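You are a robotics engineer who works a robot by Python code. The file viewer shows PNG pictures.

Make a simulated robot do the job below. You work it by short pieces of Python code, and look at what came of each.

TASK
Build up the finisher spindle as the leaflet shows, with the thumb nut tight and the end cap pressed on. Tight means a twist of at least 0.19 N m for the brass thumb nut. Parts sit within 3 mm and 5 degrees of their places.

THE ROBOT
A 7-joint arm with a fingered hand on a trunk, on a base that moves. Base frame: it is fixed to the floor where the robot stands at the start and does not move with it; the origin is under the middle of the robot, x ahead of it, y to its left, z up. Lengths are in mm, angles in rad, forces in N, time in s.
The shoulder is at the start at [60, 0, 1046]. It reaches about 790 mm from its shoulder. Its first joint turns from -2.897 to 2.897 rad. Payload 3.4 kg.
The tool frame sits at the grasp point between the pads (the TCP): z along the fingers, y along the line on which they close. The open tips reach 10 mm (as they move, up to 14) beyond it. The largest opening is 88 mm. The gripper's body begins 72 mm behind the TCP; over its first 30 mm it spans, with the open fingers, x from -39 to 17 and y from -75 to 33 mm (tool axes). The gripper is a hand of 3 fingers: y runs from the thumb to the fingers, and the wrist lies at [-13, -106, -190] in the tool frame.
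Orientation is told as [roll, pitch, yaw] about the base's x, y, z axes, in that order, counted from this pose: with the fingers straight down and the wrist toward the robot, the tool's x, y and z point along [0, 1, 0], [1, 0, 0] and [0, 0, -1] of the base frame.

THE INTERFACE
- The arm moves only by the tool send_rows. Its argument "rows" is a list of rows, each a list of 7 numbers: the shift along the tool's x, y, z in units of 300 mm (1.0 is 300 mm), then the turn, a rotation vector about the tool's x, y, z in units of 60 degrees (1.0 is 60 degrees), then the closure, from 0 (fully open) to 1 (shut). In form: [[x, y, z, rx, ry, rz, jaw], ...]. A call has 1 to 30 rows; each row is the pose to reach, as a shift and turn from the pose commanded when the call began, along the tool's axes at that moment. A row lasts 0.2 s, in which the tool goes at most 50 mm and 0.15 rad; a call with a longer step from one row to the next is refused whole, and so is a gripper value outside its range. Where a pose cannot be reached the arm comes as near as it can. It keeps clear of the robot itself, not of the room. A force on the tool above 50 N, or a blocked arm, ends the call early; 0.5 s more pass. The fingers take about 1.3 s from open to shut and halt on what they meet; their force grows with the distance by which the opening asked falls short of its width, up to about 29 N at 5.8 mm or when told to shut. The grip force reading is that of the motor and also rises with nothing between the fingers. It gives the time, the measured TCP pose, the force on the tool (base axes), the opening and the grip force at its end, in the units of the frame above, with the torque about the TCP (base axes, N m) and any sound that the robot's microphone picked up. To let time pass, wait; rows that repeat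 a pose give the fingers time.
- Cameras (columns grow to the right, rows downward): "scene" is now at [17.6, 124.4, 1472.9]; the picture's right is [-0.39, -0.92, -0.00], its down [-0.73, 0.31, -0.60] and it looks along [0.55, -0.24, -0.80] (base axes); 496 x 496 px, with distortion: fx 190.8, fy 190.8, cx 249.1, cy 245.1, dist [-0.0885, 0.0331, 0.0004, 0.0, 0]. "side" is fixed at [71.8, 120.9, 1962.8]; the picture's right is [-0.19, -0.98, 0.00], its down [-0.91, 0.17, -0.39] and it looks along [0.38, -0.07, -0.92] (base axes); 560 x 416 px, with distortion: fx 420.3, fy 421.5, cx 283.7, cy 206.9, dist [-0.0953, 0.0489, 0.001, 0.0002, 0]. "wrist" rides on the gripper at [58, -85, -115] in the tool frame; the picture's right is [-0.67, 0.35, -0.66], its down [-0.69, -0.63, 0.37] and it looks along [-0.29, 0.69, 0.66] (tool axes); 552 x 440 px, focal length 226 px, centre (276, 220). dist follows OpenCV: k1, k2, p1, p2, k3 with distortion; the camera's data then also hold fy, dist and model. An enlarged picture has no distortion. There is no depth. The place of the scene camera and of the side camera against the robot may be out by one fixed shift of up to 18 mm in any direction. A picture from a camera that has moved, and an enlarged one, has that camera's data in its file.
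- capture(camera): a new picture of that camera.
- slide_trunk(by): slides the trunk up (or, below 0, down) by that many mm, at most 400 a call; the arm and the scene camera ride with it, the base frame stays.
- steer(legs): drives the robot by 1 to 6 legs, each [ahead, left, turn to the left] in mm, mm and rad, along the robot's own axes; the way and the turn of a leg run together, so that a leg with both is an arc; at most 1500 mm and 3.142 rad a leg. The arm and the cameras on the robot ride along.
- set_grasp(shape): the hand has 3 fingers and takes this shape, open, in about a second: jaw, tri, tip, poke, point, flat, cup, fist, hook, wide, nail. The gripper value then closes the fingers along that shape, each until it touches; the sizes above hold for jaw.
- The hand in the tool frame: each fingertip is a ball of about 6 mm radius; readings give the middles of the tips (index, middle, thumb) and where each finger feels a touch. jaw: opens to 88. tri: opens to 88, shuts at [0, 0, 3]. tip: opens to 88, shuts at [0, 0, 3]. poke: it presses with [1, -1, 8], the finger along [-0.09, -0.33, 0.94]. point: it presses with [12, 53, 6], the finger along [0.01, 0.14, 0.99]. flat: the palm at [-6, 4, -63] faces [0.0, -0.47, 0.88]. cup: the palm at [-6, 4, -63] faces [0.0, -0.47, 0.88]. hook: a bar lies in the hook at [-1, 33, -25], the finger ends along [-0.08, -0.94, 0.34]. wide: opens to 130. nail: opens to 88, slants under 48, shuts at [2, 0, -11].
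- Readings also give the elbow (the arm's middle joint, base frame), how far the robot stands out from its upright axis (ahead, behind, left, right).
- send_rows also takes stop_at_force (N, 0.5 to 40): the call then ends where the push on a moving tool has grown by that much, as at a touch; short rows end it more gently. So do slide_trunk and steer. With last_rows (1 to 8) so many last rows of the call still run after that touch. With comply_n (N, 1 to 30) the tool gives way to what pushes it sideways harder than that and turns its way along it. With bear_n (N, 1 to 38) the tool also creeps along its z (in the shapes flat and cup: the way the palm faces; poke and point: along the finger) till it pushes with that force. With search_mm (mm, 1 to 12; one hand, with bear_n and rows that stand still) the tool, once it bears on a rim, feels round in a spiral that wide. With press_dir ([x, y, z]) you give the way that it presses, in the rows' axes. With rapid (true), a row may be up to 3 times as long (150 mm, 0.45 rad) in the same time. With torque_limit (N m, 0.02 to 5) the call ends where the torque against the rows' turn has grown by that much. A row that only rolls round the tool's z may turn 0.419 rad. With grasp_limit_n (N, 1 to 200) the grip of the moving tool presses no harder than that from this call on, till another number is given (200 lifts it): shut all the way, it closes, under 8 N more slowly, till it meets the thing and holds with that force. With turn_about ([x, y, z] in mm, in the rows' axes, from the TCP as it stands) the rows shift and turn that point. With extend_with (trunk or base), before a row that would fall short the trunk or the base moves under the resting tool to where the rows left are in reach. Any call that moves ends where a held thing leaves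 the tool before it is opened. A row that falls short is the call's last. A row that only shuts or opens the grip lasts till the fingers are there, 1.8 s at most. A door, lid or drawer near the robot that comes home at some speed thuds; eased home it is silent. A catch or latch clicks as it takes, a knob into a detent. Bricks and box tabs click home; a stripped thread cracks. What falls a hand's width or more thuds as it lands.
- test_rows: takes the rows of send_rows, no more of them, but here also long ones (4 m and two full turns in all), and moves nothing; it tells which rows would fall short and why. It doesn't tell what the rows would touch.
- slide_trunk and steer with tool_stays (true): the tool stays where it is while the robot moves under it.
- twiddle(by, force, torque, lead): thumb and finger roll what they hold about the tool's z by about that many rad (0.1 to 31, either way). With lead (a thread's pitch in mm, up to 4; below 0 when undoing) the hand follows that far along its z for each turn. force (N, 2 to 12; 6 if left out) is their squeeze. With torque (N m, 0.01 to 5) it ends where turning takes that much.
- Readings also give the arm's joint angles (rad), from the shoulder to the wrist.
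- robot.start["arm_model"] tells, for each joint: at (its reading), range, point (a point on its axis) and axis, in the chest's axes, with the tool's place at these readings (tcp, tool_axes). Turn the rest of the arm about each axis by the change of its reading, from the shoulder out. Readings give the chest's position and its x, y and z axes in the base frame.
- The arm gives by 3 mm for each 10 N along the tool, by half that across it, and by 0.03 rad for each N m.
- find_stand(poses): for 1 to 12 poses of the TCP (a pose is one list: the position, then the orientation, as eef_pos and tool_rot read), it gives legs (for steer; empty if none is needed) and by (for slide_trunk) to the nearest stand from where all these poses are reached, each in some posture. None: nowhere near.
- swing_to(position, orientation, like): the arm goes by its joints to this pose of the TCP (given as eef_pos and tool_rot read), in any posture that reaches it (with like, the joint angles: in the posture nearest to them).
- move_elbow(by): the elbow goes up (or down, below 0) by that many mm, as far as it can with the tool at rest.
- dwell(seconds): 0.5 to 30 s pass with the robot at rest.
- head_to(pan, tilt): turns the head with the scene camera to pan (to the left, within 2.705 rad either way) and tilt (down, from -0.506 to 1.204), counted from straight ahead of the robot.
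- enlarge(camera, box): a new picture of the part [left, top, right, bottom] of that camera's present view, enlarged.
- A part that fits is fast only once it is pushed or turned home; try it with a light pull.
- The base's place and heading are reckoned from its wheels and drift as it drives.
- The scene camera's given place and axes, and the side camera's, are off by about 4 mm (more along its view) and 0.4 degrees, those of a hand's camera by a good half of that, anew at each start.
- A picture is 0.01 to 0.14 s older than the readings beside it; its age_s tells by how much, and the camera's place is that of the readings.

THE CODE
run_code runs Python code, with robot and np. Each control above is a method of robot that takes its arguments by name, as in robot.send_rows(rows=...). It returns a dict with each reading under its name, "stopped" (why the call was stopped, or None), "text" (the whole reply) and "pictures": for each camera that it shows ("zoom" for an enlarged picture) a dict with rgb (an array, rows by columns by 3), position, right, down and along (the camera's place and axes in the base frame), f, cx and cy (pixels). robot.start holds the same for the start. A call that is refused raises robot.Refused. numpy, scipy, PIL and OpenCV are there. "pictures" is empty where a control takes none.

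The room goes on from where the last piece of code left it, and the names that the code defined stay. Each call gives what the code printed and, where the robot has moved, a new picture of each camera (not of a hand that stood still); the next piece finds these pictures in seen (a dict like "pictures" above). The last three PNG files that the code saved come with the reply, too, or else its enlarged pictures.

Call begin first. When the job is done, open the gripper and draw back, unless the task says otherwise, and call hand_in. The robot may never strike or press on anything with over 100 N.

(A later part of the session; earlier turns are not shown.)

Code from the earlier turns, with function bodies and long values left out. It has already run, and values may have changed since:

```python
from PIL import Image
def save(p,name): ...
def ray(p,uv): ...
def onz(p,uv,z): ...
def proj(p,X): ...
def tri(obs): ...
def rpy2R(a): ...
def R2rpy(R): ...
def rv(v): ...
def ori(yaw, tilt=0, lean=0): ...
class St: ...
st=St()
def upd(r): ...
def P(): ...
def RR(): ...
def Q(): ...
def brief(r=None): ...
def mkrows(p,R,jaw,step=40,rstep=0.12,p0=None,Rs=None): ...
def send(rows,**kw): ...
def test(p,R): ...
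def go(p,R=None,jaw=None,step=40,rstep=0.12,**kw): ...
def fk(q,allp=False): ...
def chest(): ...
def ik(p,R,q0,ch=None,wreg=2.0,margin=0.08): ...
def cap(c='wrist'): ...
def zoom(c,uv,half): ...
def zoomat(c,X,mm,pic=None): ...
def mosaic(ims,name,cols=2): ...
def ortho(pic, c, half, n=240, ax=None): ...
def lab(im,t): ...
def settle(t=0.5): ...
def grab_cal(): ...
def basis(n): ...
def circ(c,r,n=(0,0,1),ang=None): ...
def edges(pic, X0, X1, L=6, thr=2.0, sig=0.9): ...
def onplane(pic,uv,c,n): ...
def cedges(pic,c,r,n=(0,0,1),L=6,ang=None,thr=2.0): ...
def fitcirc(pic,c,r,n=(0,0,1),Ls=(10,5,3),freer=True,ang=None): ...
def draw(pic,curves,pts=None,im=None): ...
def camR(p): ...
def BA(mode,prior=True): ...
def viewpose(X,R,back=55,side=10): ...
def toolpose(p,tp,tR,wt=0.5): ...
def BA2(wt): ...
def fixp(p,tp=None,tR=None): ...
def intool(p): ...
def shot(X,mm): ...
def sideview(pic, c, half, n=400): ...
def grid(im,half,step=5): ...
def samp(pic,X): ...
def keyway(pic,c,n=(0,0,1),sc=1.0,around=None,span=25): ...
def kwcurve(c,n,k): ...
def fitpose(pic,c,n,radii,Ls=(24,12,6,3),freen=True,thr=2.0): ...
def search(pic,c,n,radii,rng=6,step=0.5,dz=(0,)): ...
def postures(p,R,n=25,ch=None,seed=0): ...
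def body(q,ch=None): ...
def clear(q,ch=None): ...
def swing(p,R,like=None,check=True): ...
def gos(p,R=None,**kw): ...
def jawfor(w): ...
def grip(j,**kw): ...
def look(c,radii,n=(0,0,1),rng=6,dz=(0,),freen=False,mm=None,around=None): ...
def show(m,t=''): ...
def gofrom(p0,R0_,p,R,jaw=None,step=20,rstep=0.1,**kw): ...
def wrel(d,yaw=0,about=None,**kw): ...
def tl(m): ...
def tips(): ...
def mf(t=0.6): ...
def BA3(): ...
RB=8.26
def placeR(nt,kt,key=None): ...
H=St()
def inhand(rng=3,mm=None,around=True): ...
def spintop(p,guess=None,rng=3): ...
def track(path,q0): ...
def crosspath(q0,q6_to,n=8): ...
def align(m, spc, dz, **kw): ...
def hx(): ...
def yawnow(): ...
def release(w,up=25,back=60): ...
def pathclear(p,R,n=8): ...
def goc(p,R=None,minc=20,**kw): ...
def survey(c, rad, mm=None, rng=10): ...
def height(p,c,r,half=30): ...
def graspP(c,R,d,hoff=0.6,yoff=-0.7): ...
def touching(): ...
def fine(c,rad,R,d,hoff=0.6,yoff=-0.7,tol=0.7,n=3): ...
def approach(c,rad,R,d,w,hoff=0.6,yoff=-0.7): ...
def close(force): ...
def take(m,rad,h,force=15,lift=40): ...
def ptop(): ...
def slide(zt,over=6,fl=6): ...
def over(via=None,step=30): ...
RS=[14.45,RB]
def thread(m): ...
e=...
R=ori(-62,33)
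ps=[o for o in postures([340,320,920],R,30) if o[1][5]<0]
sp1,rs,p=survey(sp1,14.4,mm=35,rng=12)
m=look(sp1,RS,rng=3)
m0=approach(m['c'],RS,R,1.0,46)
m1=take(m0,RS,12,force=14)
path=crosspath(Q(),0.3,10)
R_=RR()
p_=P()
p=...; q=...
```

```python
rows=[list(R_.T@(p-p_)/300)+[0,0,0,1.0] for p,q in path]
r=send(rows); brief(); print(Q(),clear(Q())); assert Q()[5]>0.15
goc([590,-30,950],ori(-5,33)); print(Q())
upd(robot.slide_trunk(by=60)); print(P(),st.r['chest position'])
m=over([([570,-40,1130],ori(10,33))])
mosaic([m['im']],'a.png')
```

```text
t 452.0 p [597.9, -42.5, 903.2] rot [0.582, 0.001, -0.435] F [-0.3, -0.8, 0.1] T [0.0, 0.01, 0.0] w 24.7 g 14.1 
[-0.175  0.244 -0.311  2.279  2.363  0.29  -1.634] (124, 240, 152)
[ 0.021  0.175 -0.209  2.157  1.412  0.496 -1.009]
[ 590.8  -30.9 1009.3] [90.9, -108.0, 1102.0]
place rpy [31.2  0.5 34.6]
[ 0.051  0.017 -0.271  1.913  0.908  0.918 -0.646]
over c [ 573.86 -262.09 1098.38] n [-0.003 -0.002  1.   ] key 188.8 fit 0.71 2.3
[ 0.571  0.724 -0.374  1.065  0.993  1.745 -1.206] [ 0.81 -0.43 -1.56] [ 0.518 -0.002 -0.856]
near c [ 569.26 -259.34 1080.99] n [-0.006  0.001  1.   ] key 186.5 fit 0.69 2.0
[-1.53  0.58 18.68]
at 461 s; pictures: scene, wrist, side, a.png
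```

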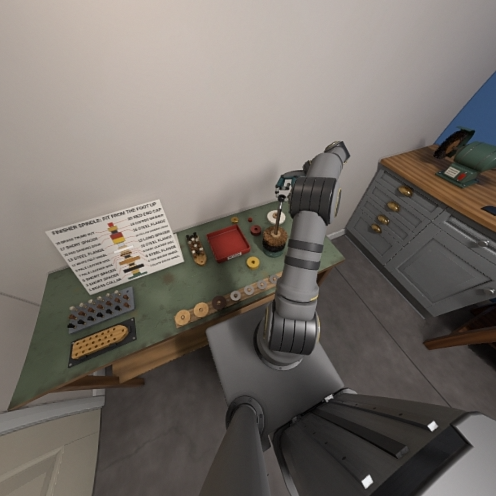

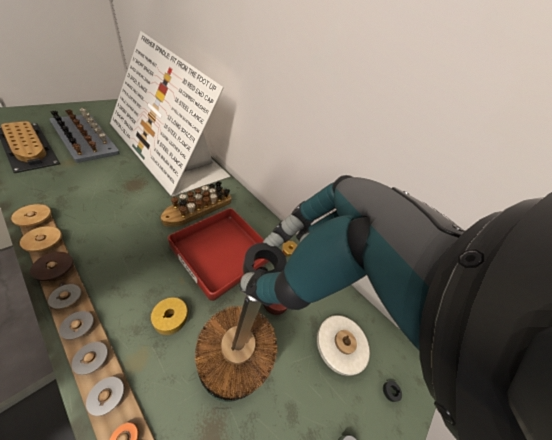

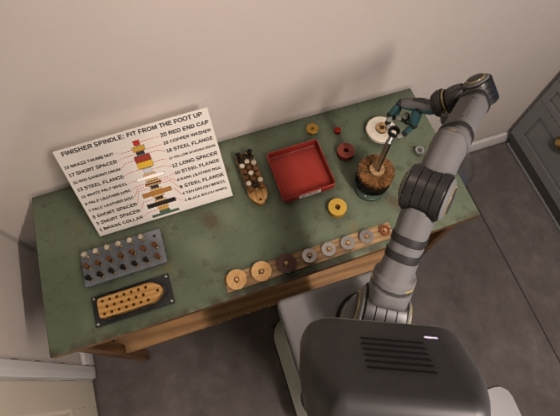

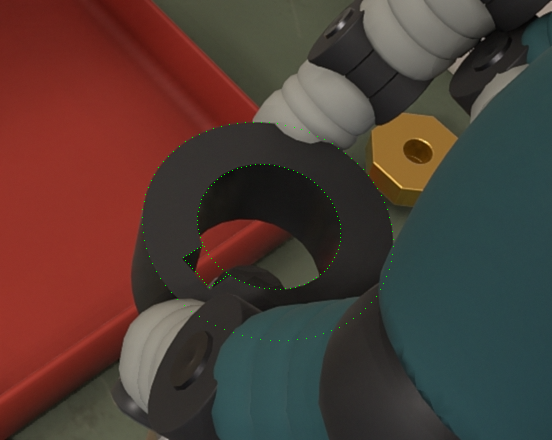

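```python
ok=thread(m)
m=inhand(rng=2); show(m); ims=[m['im']]
if ok:
    ok=slide(889.4); ims.append(zoom('wrist',(255,265),70))
mosaic(ims,'a.png')
```

```text
thread c [ 572.52 -258.25 1056.09] n [ 0.029 -0.018  0.999] key 190.2 fit 0.47 2.2
keeping earlier in-hand pose
tip [0.48 0.95 0.  ] 0.99
off [-1.   -0.86 -2.57]
on key [-1.18  1.4   0.38] -47.5
 c [ 573.25 -257.14 1023.89] n [-0.026 -0.022  0.999] key 193.4 fit 0.44 1.6
[-2.69  1.23  1.29] 970.3 [[0.3, 13.3, 3.5], None, [-0.7, -15.4, 1.0]] [ 1.03  1.52 -1.44]
[-0.91  0.78  0.12] 914.9 [[-0.5, 12.9, 2.9], None, [-1.2, -14.6, 1.7]] [ 1.05  1.44 -1.52]
[-0.07  0.68  0.05] 896.3 [[0.1, 13.1, 3.0], None, [-0.7, -15.1, 3.2]] [ 1.05  1.42 -1.54]
stopped: stopped in row 10: the force on the tool changed by as much as was asked; the commanded pose now lies on the row's line, as far along as the tool got
seat [0.27 0.39 1.22] 887.0 [[-0.2, 13.5, 3.2], None, [-0.7, -15.3, 2.9]]
at 481 s; pictures: scene, wrist, side, a.png
```

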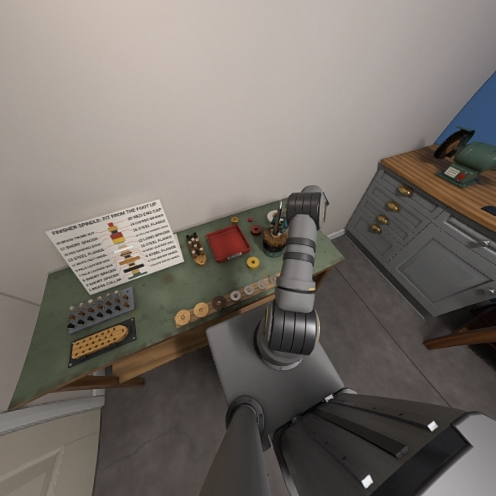

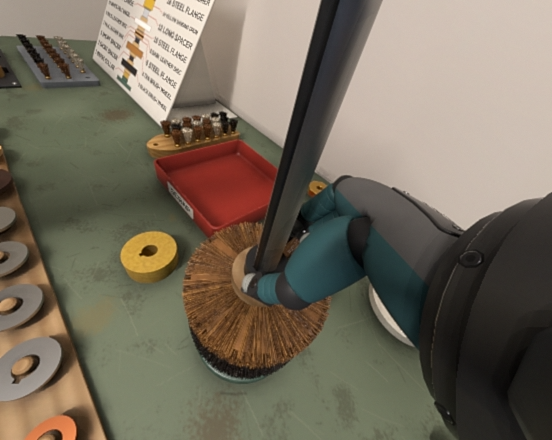

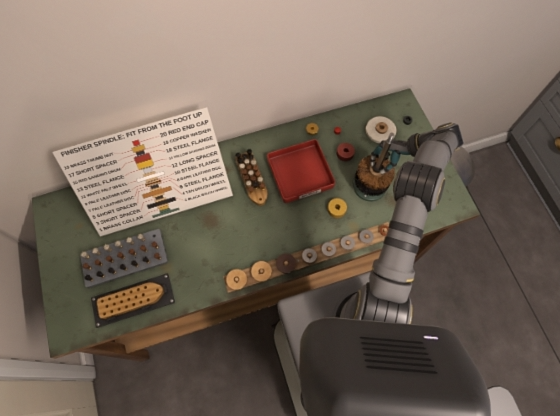

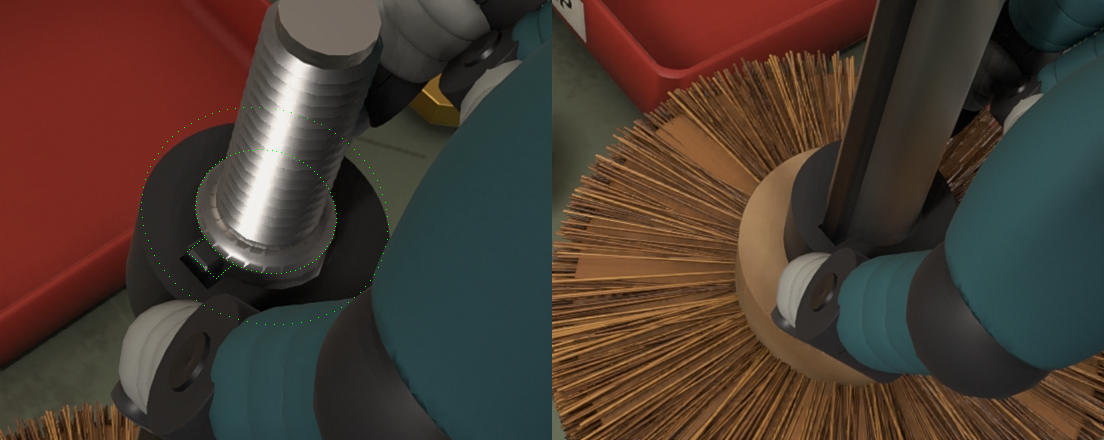

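```python
release(48,up=25,back=80)
goc([480,-290,960],ori(25,33)); goc([450,-120,930],ori(22,33)); print(Q())
f1=np.array([388,-28,785.]); R=ori(20,33)
q,e=ik(viewpose(f1,R,back=55,side=8),R,Q()); print(q,e)
goc(viewpose(f1,R,back=55,side=8)+[15,0,0],R,jaw=jawfor(58)); settle(); print(Q(),clear(Q()))
f1,rs,p=survey(f1,22,mm=50,rng=12)
mosaic([draw(p,[circ(f1,rs),circ(f1,RB)]),height(p,f1,rs)],'a.png')
save(zoomat('scene',[571,-260,850],90),'b.png')
```

```text
t 483.1 p [571.9, -257.3, 887.4] rot [0.552, 0.006, 0.591] F [-0.7, -0.4, 0.3] T [-0.02, -0.03, -0.03] w 48.4 g 0.0 
Traceback (most recent call last):
  File "code64", line 3, in <module>
    goc([480,-290,960],ori(25,33)); goc([450,-120,930],ori(22,33)); print(Q())
    ~~~^^^^^^^^^^^^^^^^^^^^^^^^^^^
Exception: not clear [ 18 488 166]
at 489 s; pictures: scene, wrist, side
```

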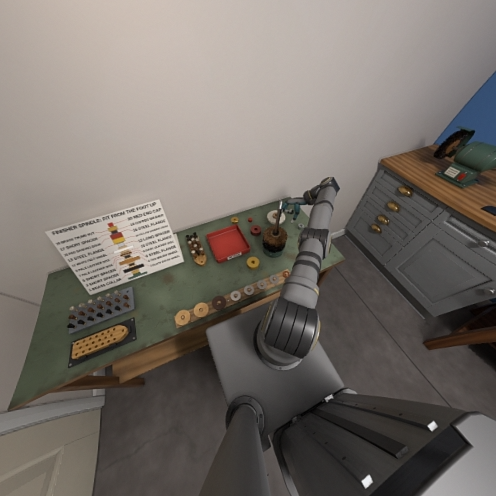

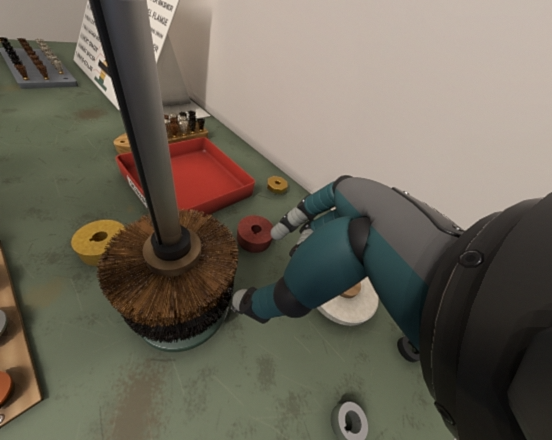

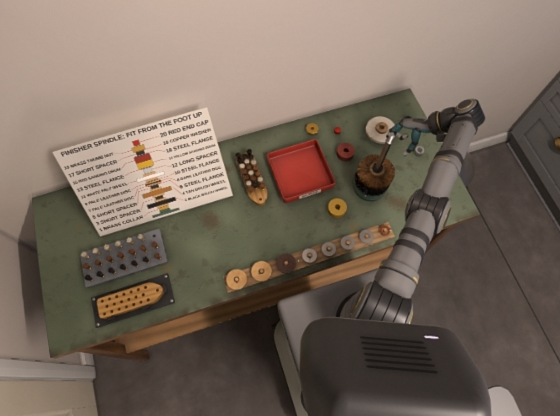

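```python
goc([470,-370,960],ori(15,33)); goc([445,-260,950],ori(20,33)); goc([450,-120,900],ori(22,33)); print(Q())
f1=np.array([388,-28,785.]); R=ori(20,33)
goc(viewpose(f1,R,back=55,side=8)+[15,0,0],R,jaw=jawfor(58)); settle(); print(Q(),clear(Q()))
f1,rs,p=survey(f1,22,mm=50,rng=12)
mosaic([draw(p,[circ(f1,rs),circ(f1,RB)]),height(p,f1,rs)],'a.png')
save(zoomat('scene',[571,-260,850],90),'b.png')
```

```text
[ 0.508  0.456 -0.204  2.3    1.279  0.99  -1.84 ]
Traceback (most recent call last):
  File "code65", line 4, in <module>
    goc(viewpose(f1,R,back=55,side=8)+[15,0,0],R,jaw=jawfor(58)); settle(); print(Q(),clear(Q()))
    ~~~^^^^^^^^^^^^^^^^^^^^^^^^^^^^^^^^^^^^^^^^^^^^^^^^^^^^^^^^^
Exception: would fall short: row 4 (row 4: joint 4 at its end (1 is at the shoulder); short by 10.0 mm and 0.0 rad; the last pose is in reach with the trunk moved by -300.0 mm; with extend_with the robot looks for a place from which the rows are in reach)
fingertips at the last pose, as now bent (base frame): [[407.0, -38.0, 824.0], [386.0, -77.0, 856.0], [350.0, -59.0, 824.0]]
at 493 s; pictures: scene, wrist, side
```

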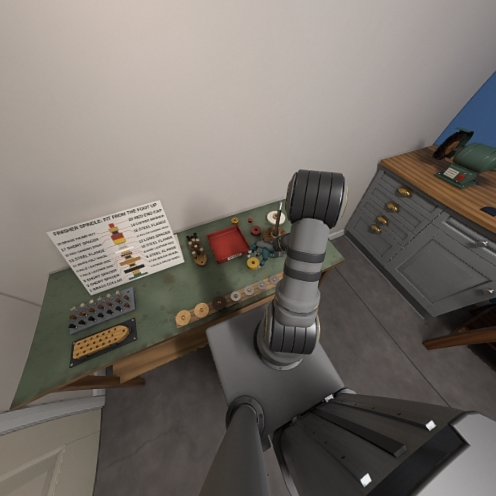

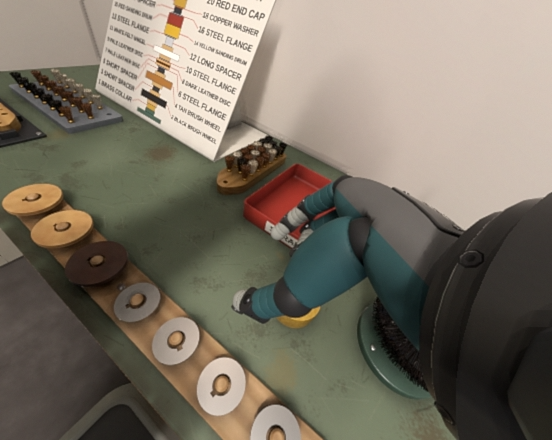

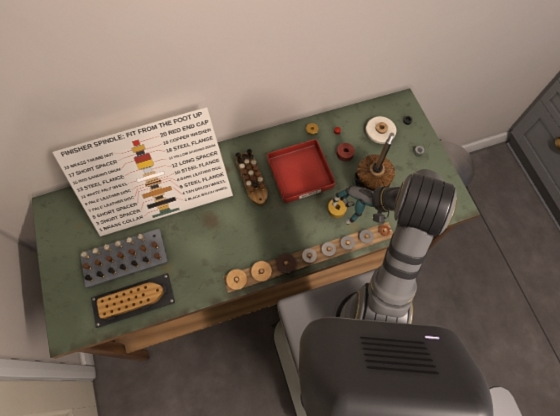

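```python
settle(); RK={}; ims=[]
for n,c,r in [('pale1',(360,199),30),('pale2',(373,123),30),('dark',(382,49),30),('f1',(388,-28),22),('f2',(396,-86),22),('f3',(404,-147),22)]:
    c,rr,p=survey(np.r_[c,778.],r,mm=45,rng=12); ang=keyway(p,c); print(n,round(ang[0],1),round(ang[2],1)); RK[n]=(c,rr,ang[0]); ims.append(draw(p,[circ(c,rr),circ(c,RB)]))
    if n in('f1','pale2'): ims.append(height(p,c,rr))
mosaic(ims,'a.png',3)
save(zoomat('scene',[395,-60,770],90),'b.png')
```

```text
bore [352.5 199.8 778. ] 8.37 0.89 outer 29.31 1.0 => centre [352.9 194.9 781.4] R 28.92
pale1 175.3 7.8
bore [362.6 125.7 778. ] 8.37 0.92 outer 29.3 1.0 => centre [362.7 122.  781.2] R 28.93
pale2 124.5 9.4
bore [372.6  51.3 778. ] 8.1 0.8 outer 29.23 0.99 => centre [372.5  55.6 773. ] R 29.81
dark 123.0 4.8
bore [382.3 -21.7 778. ] 8.28 0.89 outer 21.04 1.0 => centre [382.2 -22.1 778.7] R 20.98
f1 171.0 6.8
bore [390.3 -81.2 778. ] 8.31 0.98 outer 21.04 1.0 => centre [390.2 -81.7 779.4] R 20.92
f2 257.7 9.2
bore [ 398.3 -140.7  778. ] 8.3 0.99 outer 21.04 1.0 => centre [ 398.2 -140.8  779.1] R 20.95
f3 178.5 12.8
at 493 s; pictures: scene, wrist, side, a.png, b.png
```

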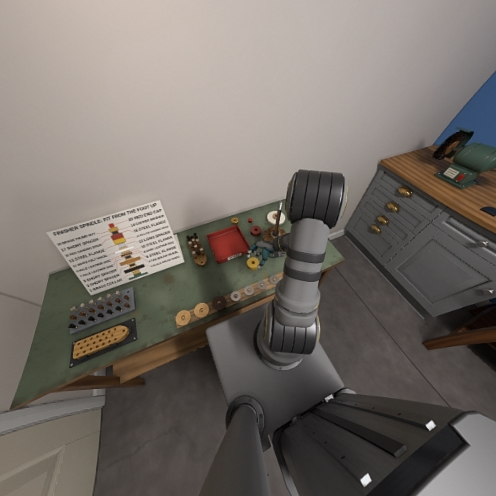

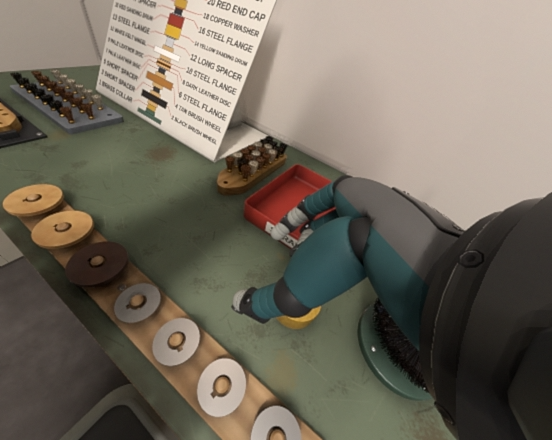

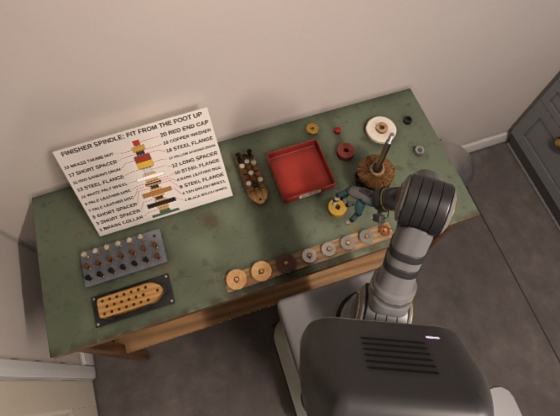

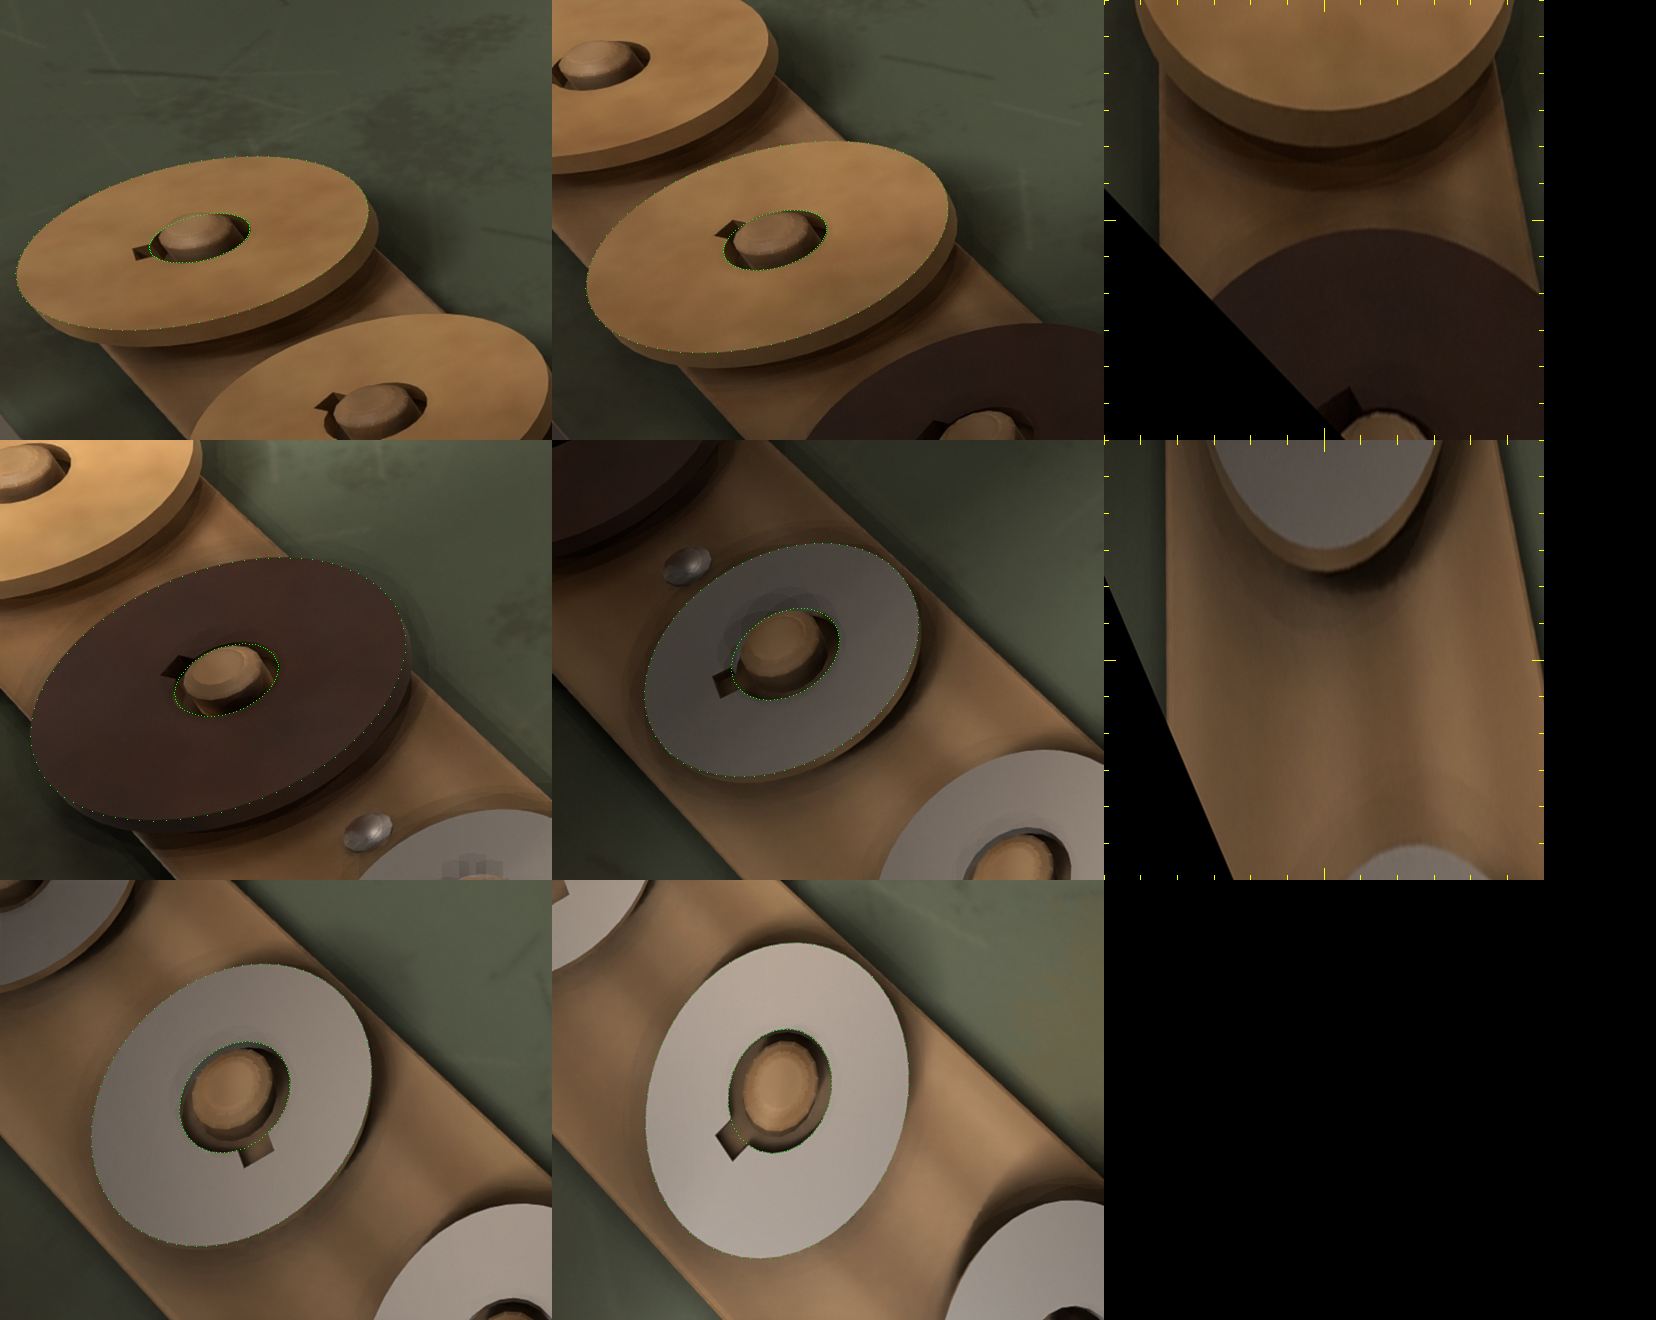

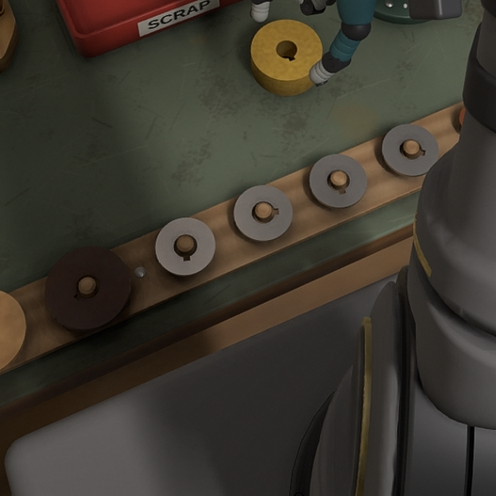

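```python
RF=[21.0,RB]; R=ori(12,33)
c=RK['f3'][0].copy(); c[2]=778.7
goc(c+[5,-15,55],R,jaw=jawfor(54)); settle(); m=look(c,RF,rng=3); show(m)
m0=approach(m['c'],RF,R,0.2,54,yoff=-0.7); print(tips(),Q())
m1=take(m0,RF,3,force=9,lift=20); print(tips())
mosaic([m0['im'],m1['im']],'a.png')
```

```text
c [ 399.44 -142.33  778.71] n [-0.     0.001  1.   ] key 178.2 fit 0.67 4.0
err [ 0.19  1.03 -3.08] F [-0.02 -0.46  0.41] None 0.73
err [ 0.34 -0.01 -0.52] F [-0.08  0.06 -0.04] None 0.71
[[ -0.1  33.    3.1]
 [ -7.3  -2.5 -39.7]
 [ -0.5 -33.8   1.9]] [ 0.686  0.906 -0.195  2.304  1.651  0.991 -2.384]
grip [-2.18  0.14 -0.23] 28.2 8.6 [[1.2, 11.9, 2.8], None, [1.4, -17.7, 0.1]]
closed c [ 400.45 -143.33  777.24] n [0.029 0.049 0.998] key 159.7 fit 0.24 2.6
[-1.07  2.05 -0.89] [ 0.577  0.04  -0.816]
stopped: stopped in row 4: the held thing left the tool; the commanded pose is now the measured one
[-0.68 -0.07  0.27] 11.4 [None, None, [-3.1, -5.5, 6.1]]
held c [ 401.09 -145.61  788.78] n [-0.007  0.068  0.998] key 162.9 fit 0.16 1.9
[-3.77  0.21  0.7 ] [ 0.598  0.008 -0.802]
[[  0.6   4.9   1.6]
 [ -8.2  -2.4 -43.7]
 [  0.4  -7.    1.6]]
at 503 s; pictures: scene, wrist, side, a.png
```

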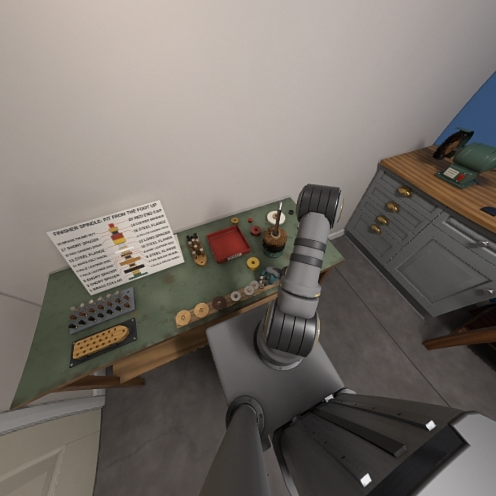

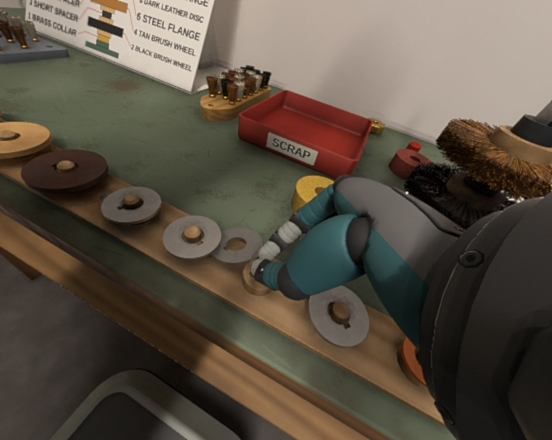

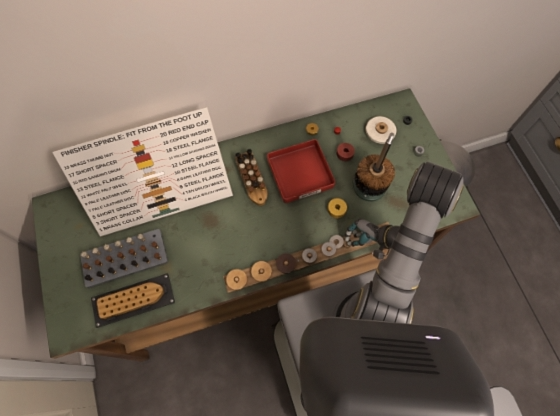

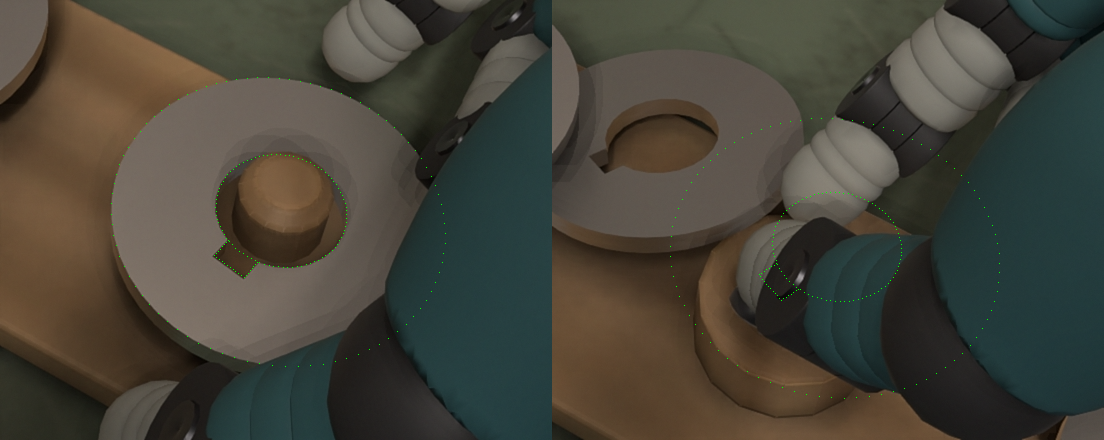

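```python
import os,glob
fs=sorted(glob.glob('*zoom.png'),key=lambda s:int(s.split('_')[0])); print(fs[-4:])
ims=[np.array(Image.open(f).convert('RGB')) for f in fs[-3:]]
wrel([0,0,30],step=5); grip(jawfor(54)); settle()
p=shot([420,-115,770],55); ims.append(p['rgb'])
mosaic(ims,'a.png'); 
mosaic([grid(ortho(p,[415,-112,769],55,500),55,10),zoomat('scene',[410,-110,770],60)],'b.png')
```

```text
[]
at 507 s; pictures: scene, wrist, side, a.png, b.png
```

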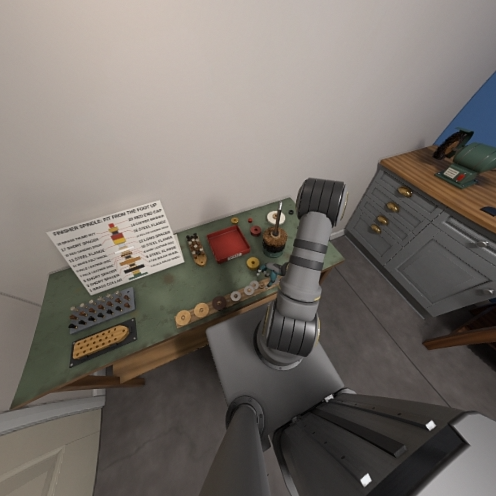

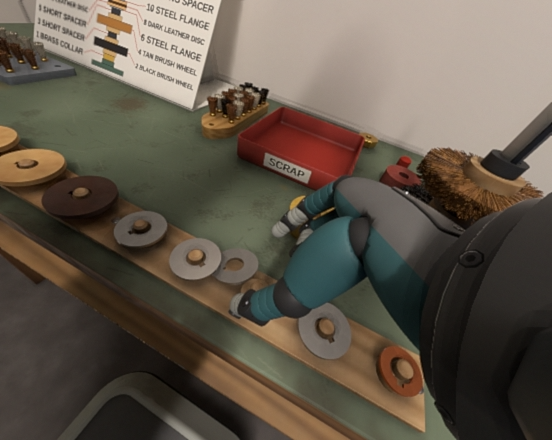

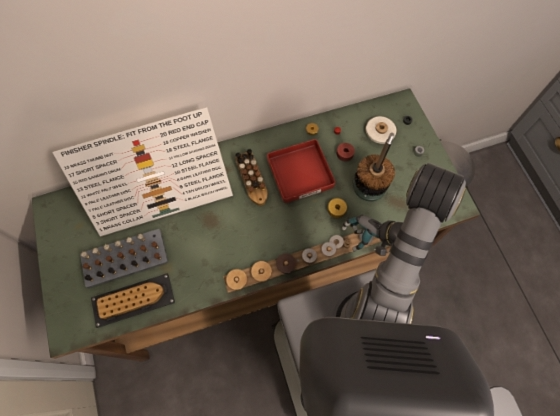

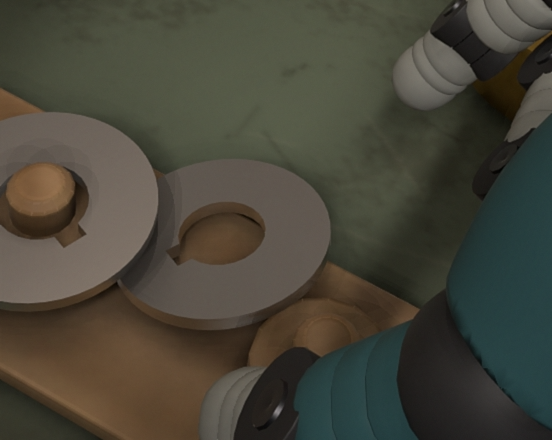

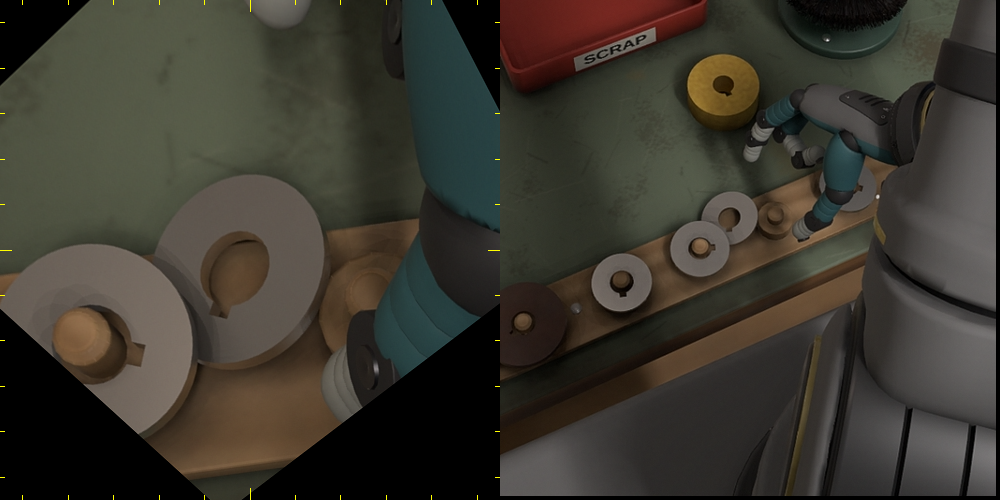

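```python
def tiph(m):
    ct,nt,kt=tl(m); t=tips()[[0,2]]; h=np.cross(nt,[0,1,0]); h/=np.linalg.norm(h)
    return 'tips above top %s  side %s  y %s'%(((t-ct)@nt).round(1),((t-ct)@h).round(1),(t-ct)[:,1].round(1))
R=ori(12,33); c=np.array([406.3,-200,778.7])
goc(c+[0,-8,45],R,jaw=jawfor(54)); settle(); m=look(c,RF,rng=4); show(m)
m0=approach(m['c'],RF,R,-0.8,54,yoff=-0.5); print(tiph(m0))
grip(jawfor(47),grasp_limit_n=3); settle(); m1=look(m0['c'],RF,rng=0); show(m1); print(st.r['width'],st.r.get('touch'),tips()[[0,2]].tolist(),tiph(m1))
mosaic([draw(m1['p'],[circ(m1['p']['tp']+m1['p']['tR']@t,6,m1['p']['tp']+m1['p']['tR']@t-m1['p']['position']) for t in tips()[[0,2]]],im=m1['im']),zoomat('scene',c,50)],'a.png')
```

```text
c [ 406.44 -201.    778.12] n [0.    0.002 1.   ] key 171.6 fit 0.71 2.9
err [-0.5   0.67 -4.38] F [ 0.08  0.06 -0.15] None 0.72
err [ 0.23 -0.02 -0.31] F [-0.03 -0.04  0.07] None 0.71
tips above top [-1.5 -1.2]  side [1.9 0.4]  y [ 33.7 -33.4]
 c [ 406.91 -201.36  777.66] n [0.001 0.    1.   ] key 235.8 fit 0.72 6.3
48.0 None [[-0.3, 30.5, 3.9], [-0.3, -29.7, 3.0]] tips above top [-2.1 -1.7]  side [1.4 0.9]  y [ 30.5 -29.7]
at 515 s; pictures: scene, wrist, side, a.png
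```

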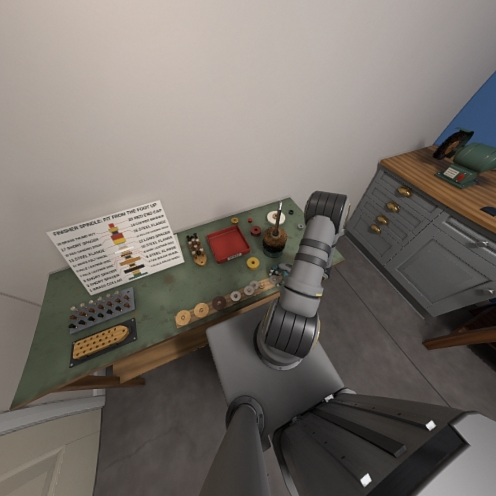

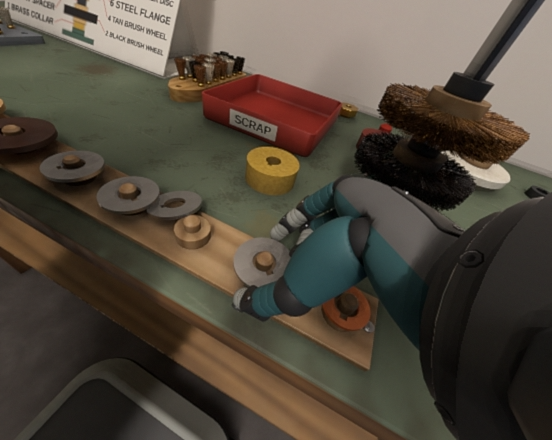

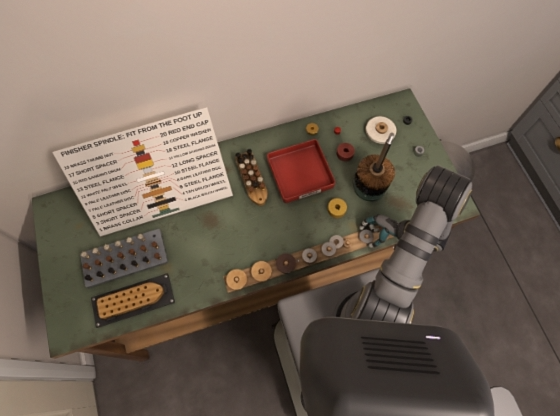

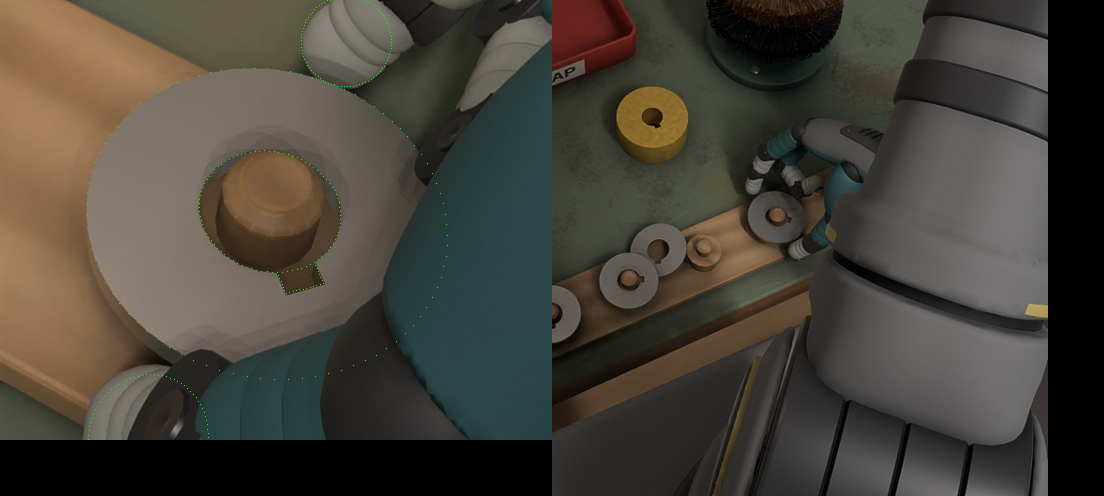

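```python
def state(m): print(st.r['width'],st.r['grasp_force'],st.r.get('touch'),tips()[[0,2]].tolist()); print('   ',tiph(m))
wrel(-hx()*0.6+[0,0,0.5]); settle(); m1=look(m1['c'],RF,rng=0); state(m1)
H.ct,H.nt,H.kt=tl(m1); H.rad=RF; H.h=3
grip(1.0,grasp_limit_n=3); print(mf(0.8)); m2=inhand(); show(m2); state(m2)
print(mf(0.8)); m3=inhand(); show(m3); state(m3)
mosaic([m2['im'],m3['im']],'a.png')
```

```text
48.0 0.0 None [[-0.3, 30.5, 3.9], [-0.3, -29.7, 3.0]]
    tips above top [-2.1 -1.7]  side [1.4 0.9]  y [ 30.5 -29.7]
[ 0.06 -0.01  0.05]
 c [ 406.68 -202.16  778.85] n [-0.001 -0.042  0.999] key 236.8 fit 0.68 3.1
37.5 2.9 [[-0.2, 20.4, 2.8], None, [-1.7, -20.6, 2.4]] [[0.9, 24.4, 2.7], [-0.5, -26.1, 2.7]]
    tips above top [-0.8 -1.2]  side [2.4 1.2]  y [ 24.3 -26.2]
[-0.15  0.12 -0.11]
 c [ 406.7  -202.15  778.82] n [-0.001 -0.042  0.999] key 236.8 fit 0.67 3.1
37.5 3.5 [[0.1, 19.8, 3.5], None, [-1.4, -20.6, 1.8]] [[0.9, 24.4, 2.7], [-0.5, -26.1, 2.7]]
    tips above top [-0.8 -1.1]  side [2.4 1.2]  y [ 24.3 -26.2]
at 518 s; pictures: scene, wrist, side, a.png
```

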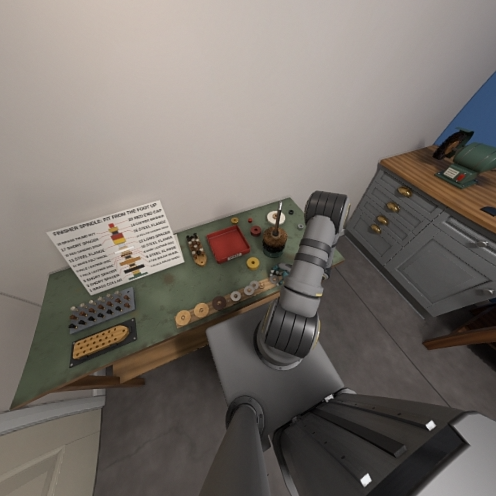

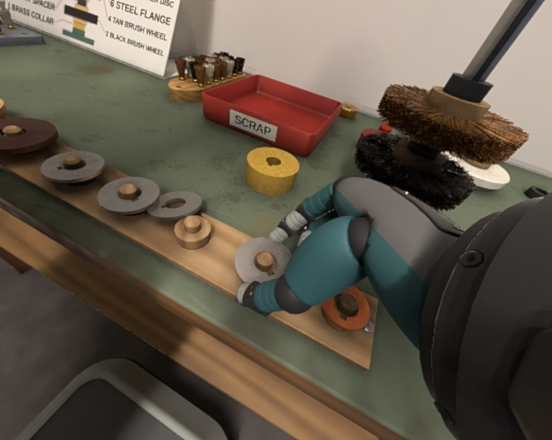

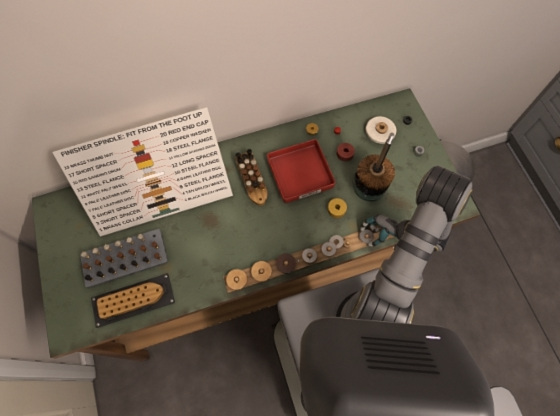

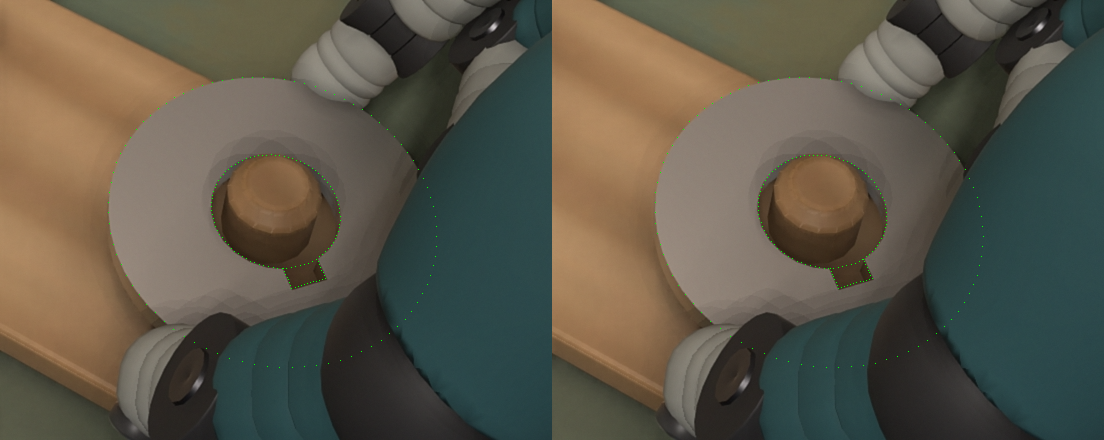

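```python
r=wrel([0,0,3.5],step=1); print(mf(1.0)); m2=inhand(); show(m2); state(m2)
assert m2['fr']>0.55 and abs(m2['n'][2])>0.99
r=wrel([0,0,12],step=1.5); print(mf(2.0)); m3=inhand(); show(m3); state(m3)
print(mf(3.0)); m3=inhand(); show(m3); state(m3)
mosaic([m2['im'],m3['im']],'a.png')
```

```text
[-0.2  -0.11 -0.29]
 c [ 407.01 -201.71  781.9 ] n [-0.006 -0.044  0.999] key 237.0 fit 0.68 2.8
37.5 3.0 [[-0.5, 19.2, 2.5], None, [-0.9, -21.3, 2.1]] [[0.9, 24.4, 2.7], [-0.5, -26.1, 2.7]]
    tips above top [-0.5 -0.6]  side [2.3 1.1]  y [ 24.  -26.5]
[ 0.11  0.1  -0.47]
 c [ 406.99 -201.81  794.04] n [-0.002 -0.043  0.999] key 236.7 fit 0.72 2.0
37.5 3.5 [[0.1, 20.3, 3.3], None, [0.0, -21.3, 2.0]] [[0.9, 24.4, 2.7], [-0.5, -26.1, 2.7]]
    tips above top [-0.6 -0.9]  side [2.4 1.2]  y [ 24.2 -26.3]
[-0.08 -0.15 -0.36]
 c [ 406.97 -201.83  794.05] n [-0.003 -0.044  0.999] key 236.6 fit 0.72 2.0
37.5 3.0 [[-0.3, 19.9, 2.5], None, [-1.7, -20.1, 2.4]] [[0.9, 24.4, 2.7], [-0.5, -26.1, 2.7]]
    tips above top [-0.7 -0.9]  side [2.4 1.2]  y [ 24.2 -26.3]
at 527 s; pictures: scene, wrist, side, a.png
```

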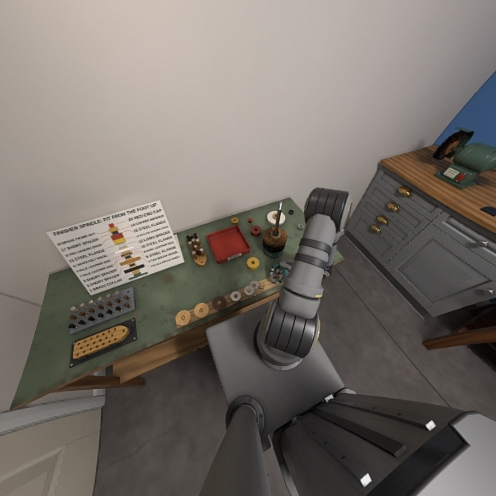

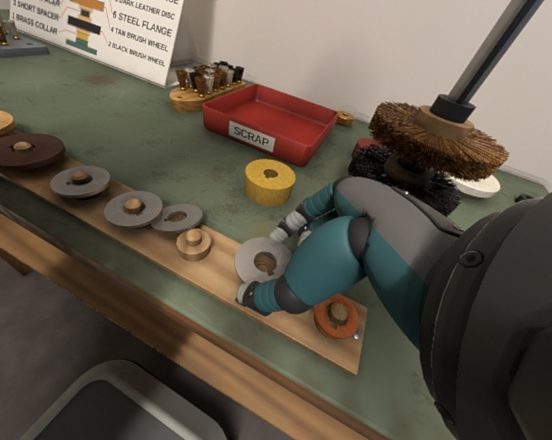

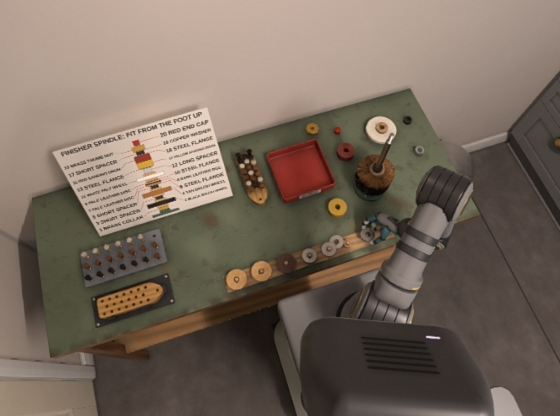

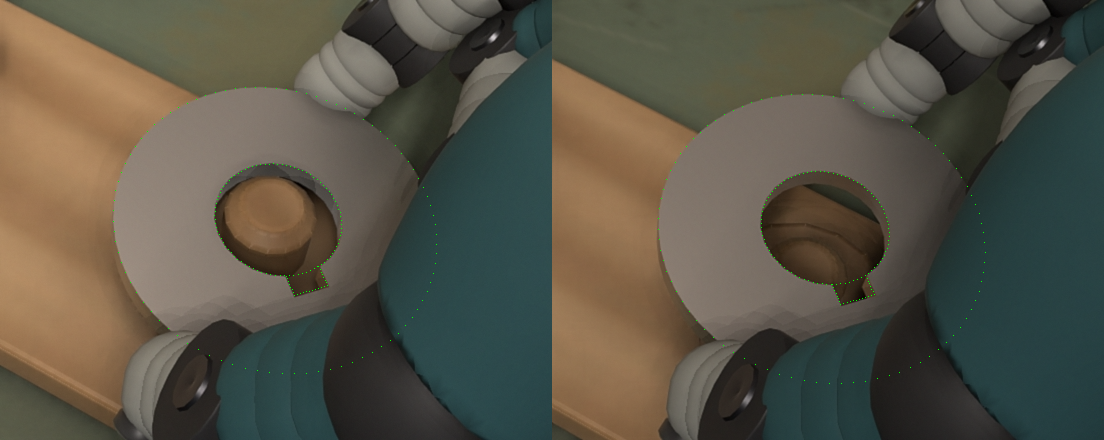

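```python
m=over([([430,-215,900],ori(12,33)),([480,-250,1105],ori(5,33))],step=18); state(m)
mosaic([m['im']],'a.png')
```

```text
place rpy [ 30.9   0.5 -37.1]
[ 0.661  0.524 -0.361  2.201  1.211  1.112 -1.843]
[ 0.581  0.127 -0.429  1.902  0.934  1.316 -1.121]
over c [ 570.41 -260.58 1089.14] n [-0.019 -0.02   1.   ] key 187.1 fit 0.65 2.6
[ 0.405  0.012 -0.309  2.058  0.892  0.513 -0.426] [-1.    0.07  0.91] [ 0.495 -0.011 -0.869]
near c [ 570.37 -260.06 1071.9 ] n [0.009 0.005 1.   ] key 187.9 fit 0.67 2.1
[-0.42 -0.15  9.6 ]
37.4 2.7 [[0.4, 20.0, 3.2], None, [-0.9, -20.9, 1.6]] [[-1.9, 24.7, 2.0], [-0.5, -26.1, 2.7]]
    tips above top [-1.3 -0.8]  side [-0.3  1.3]  y [ 24.4 -26.4]
at 536 s; pictures: scene, wrist, side, a.png
```

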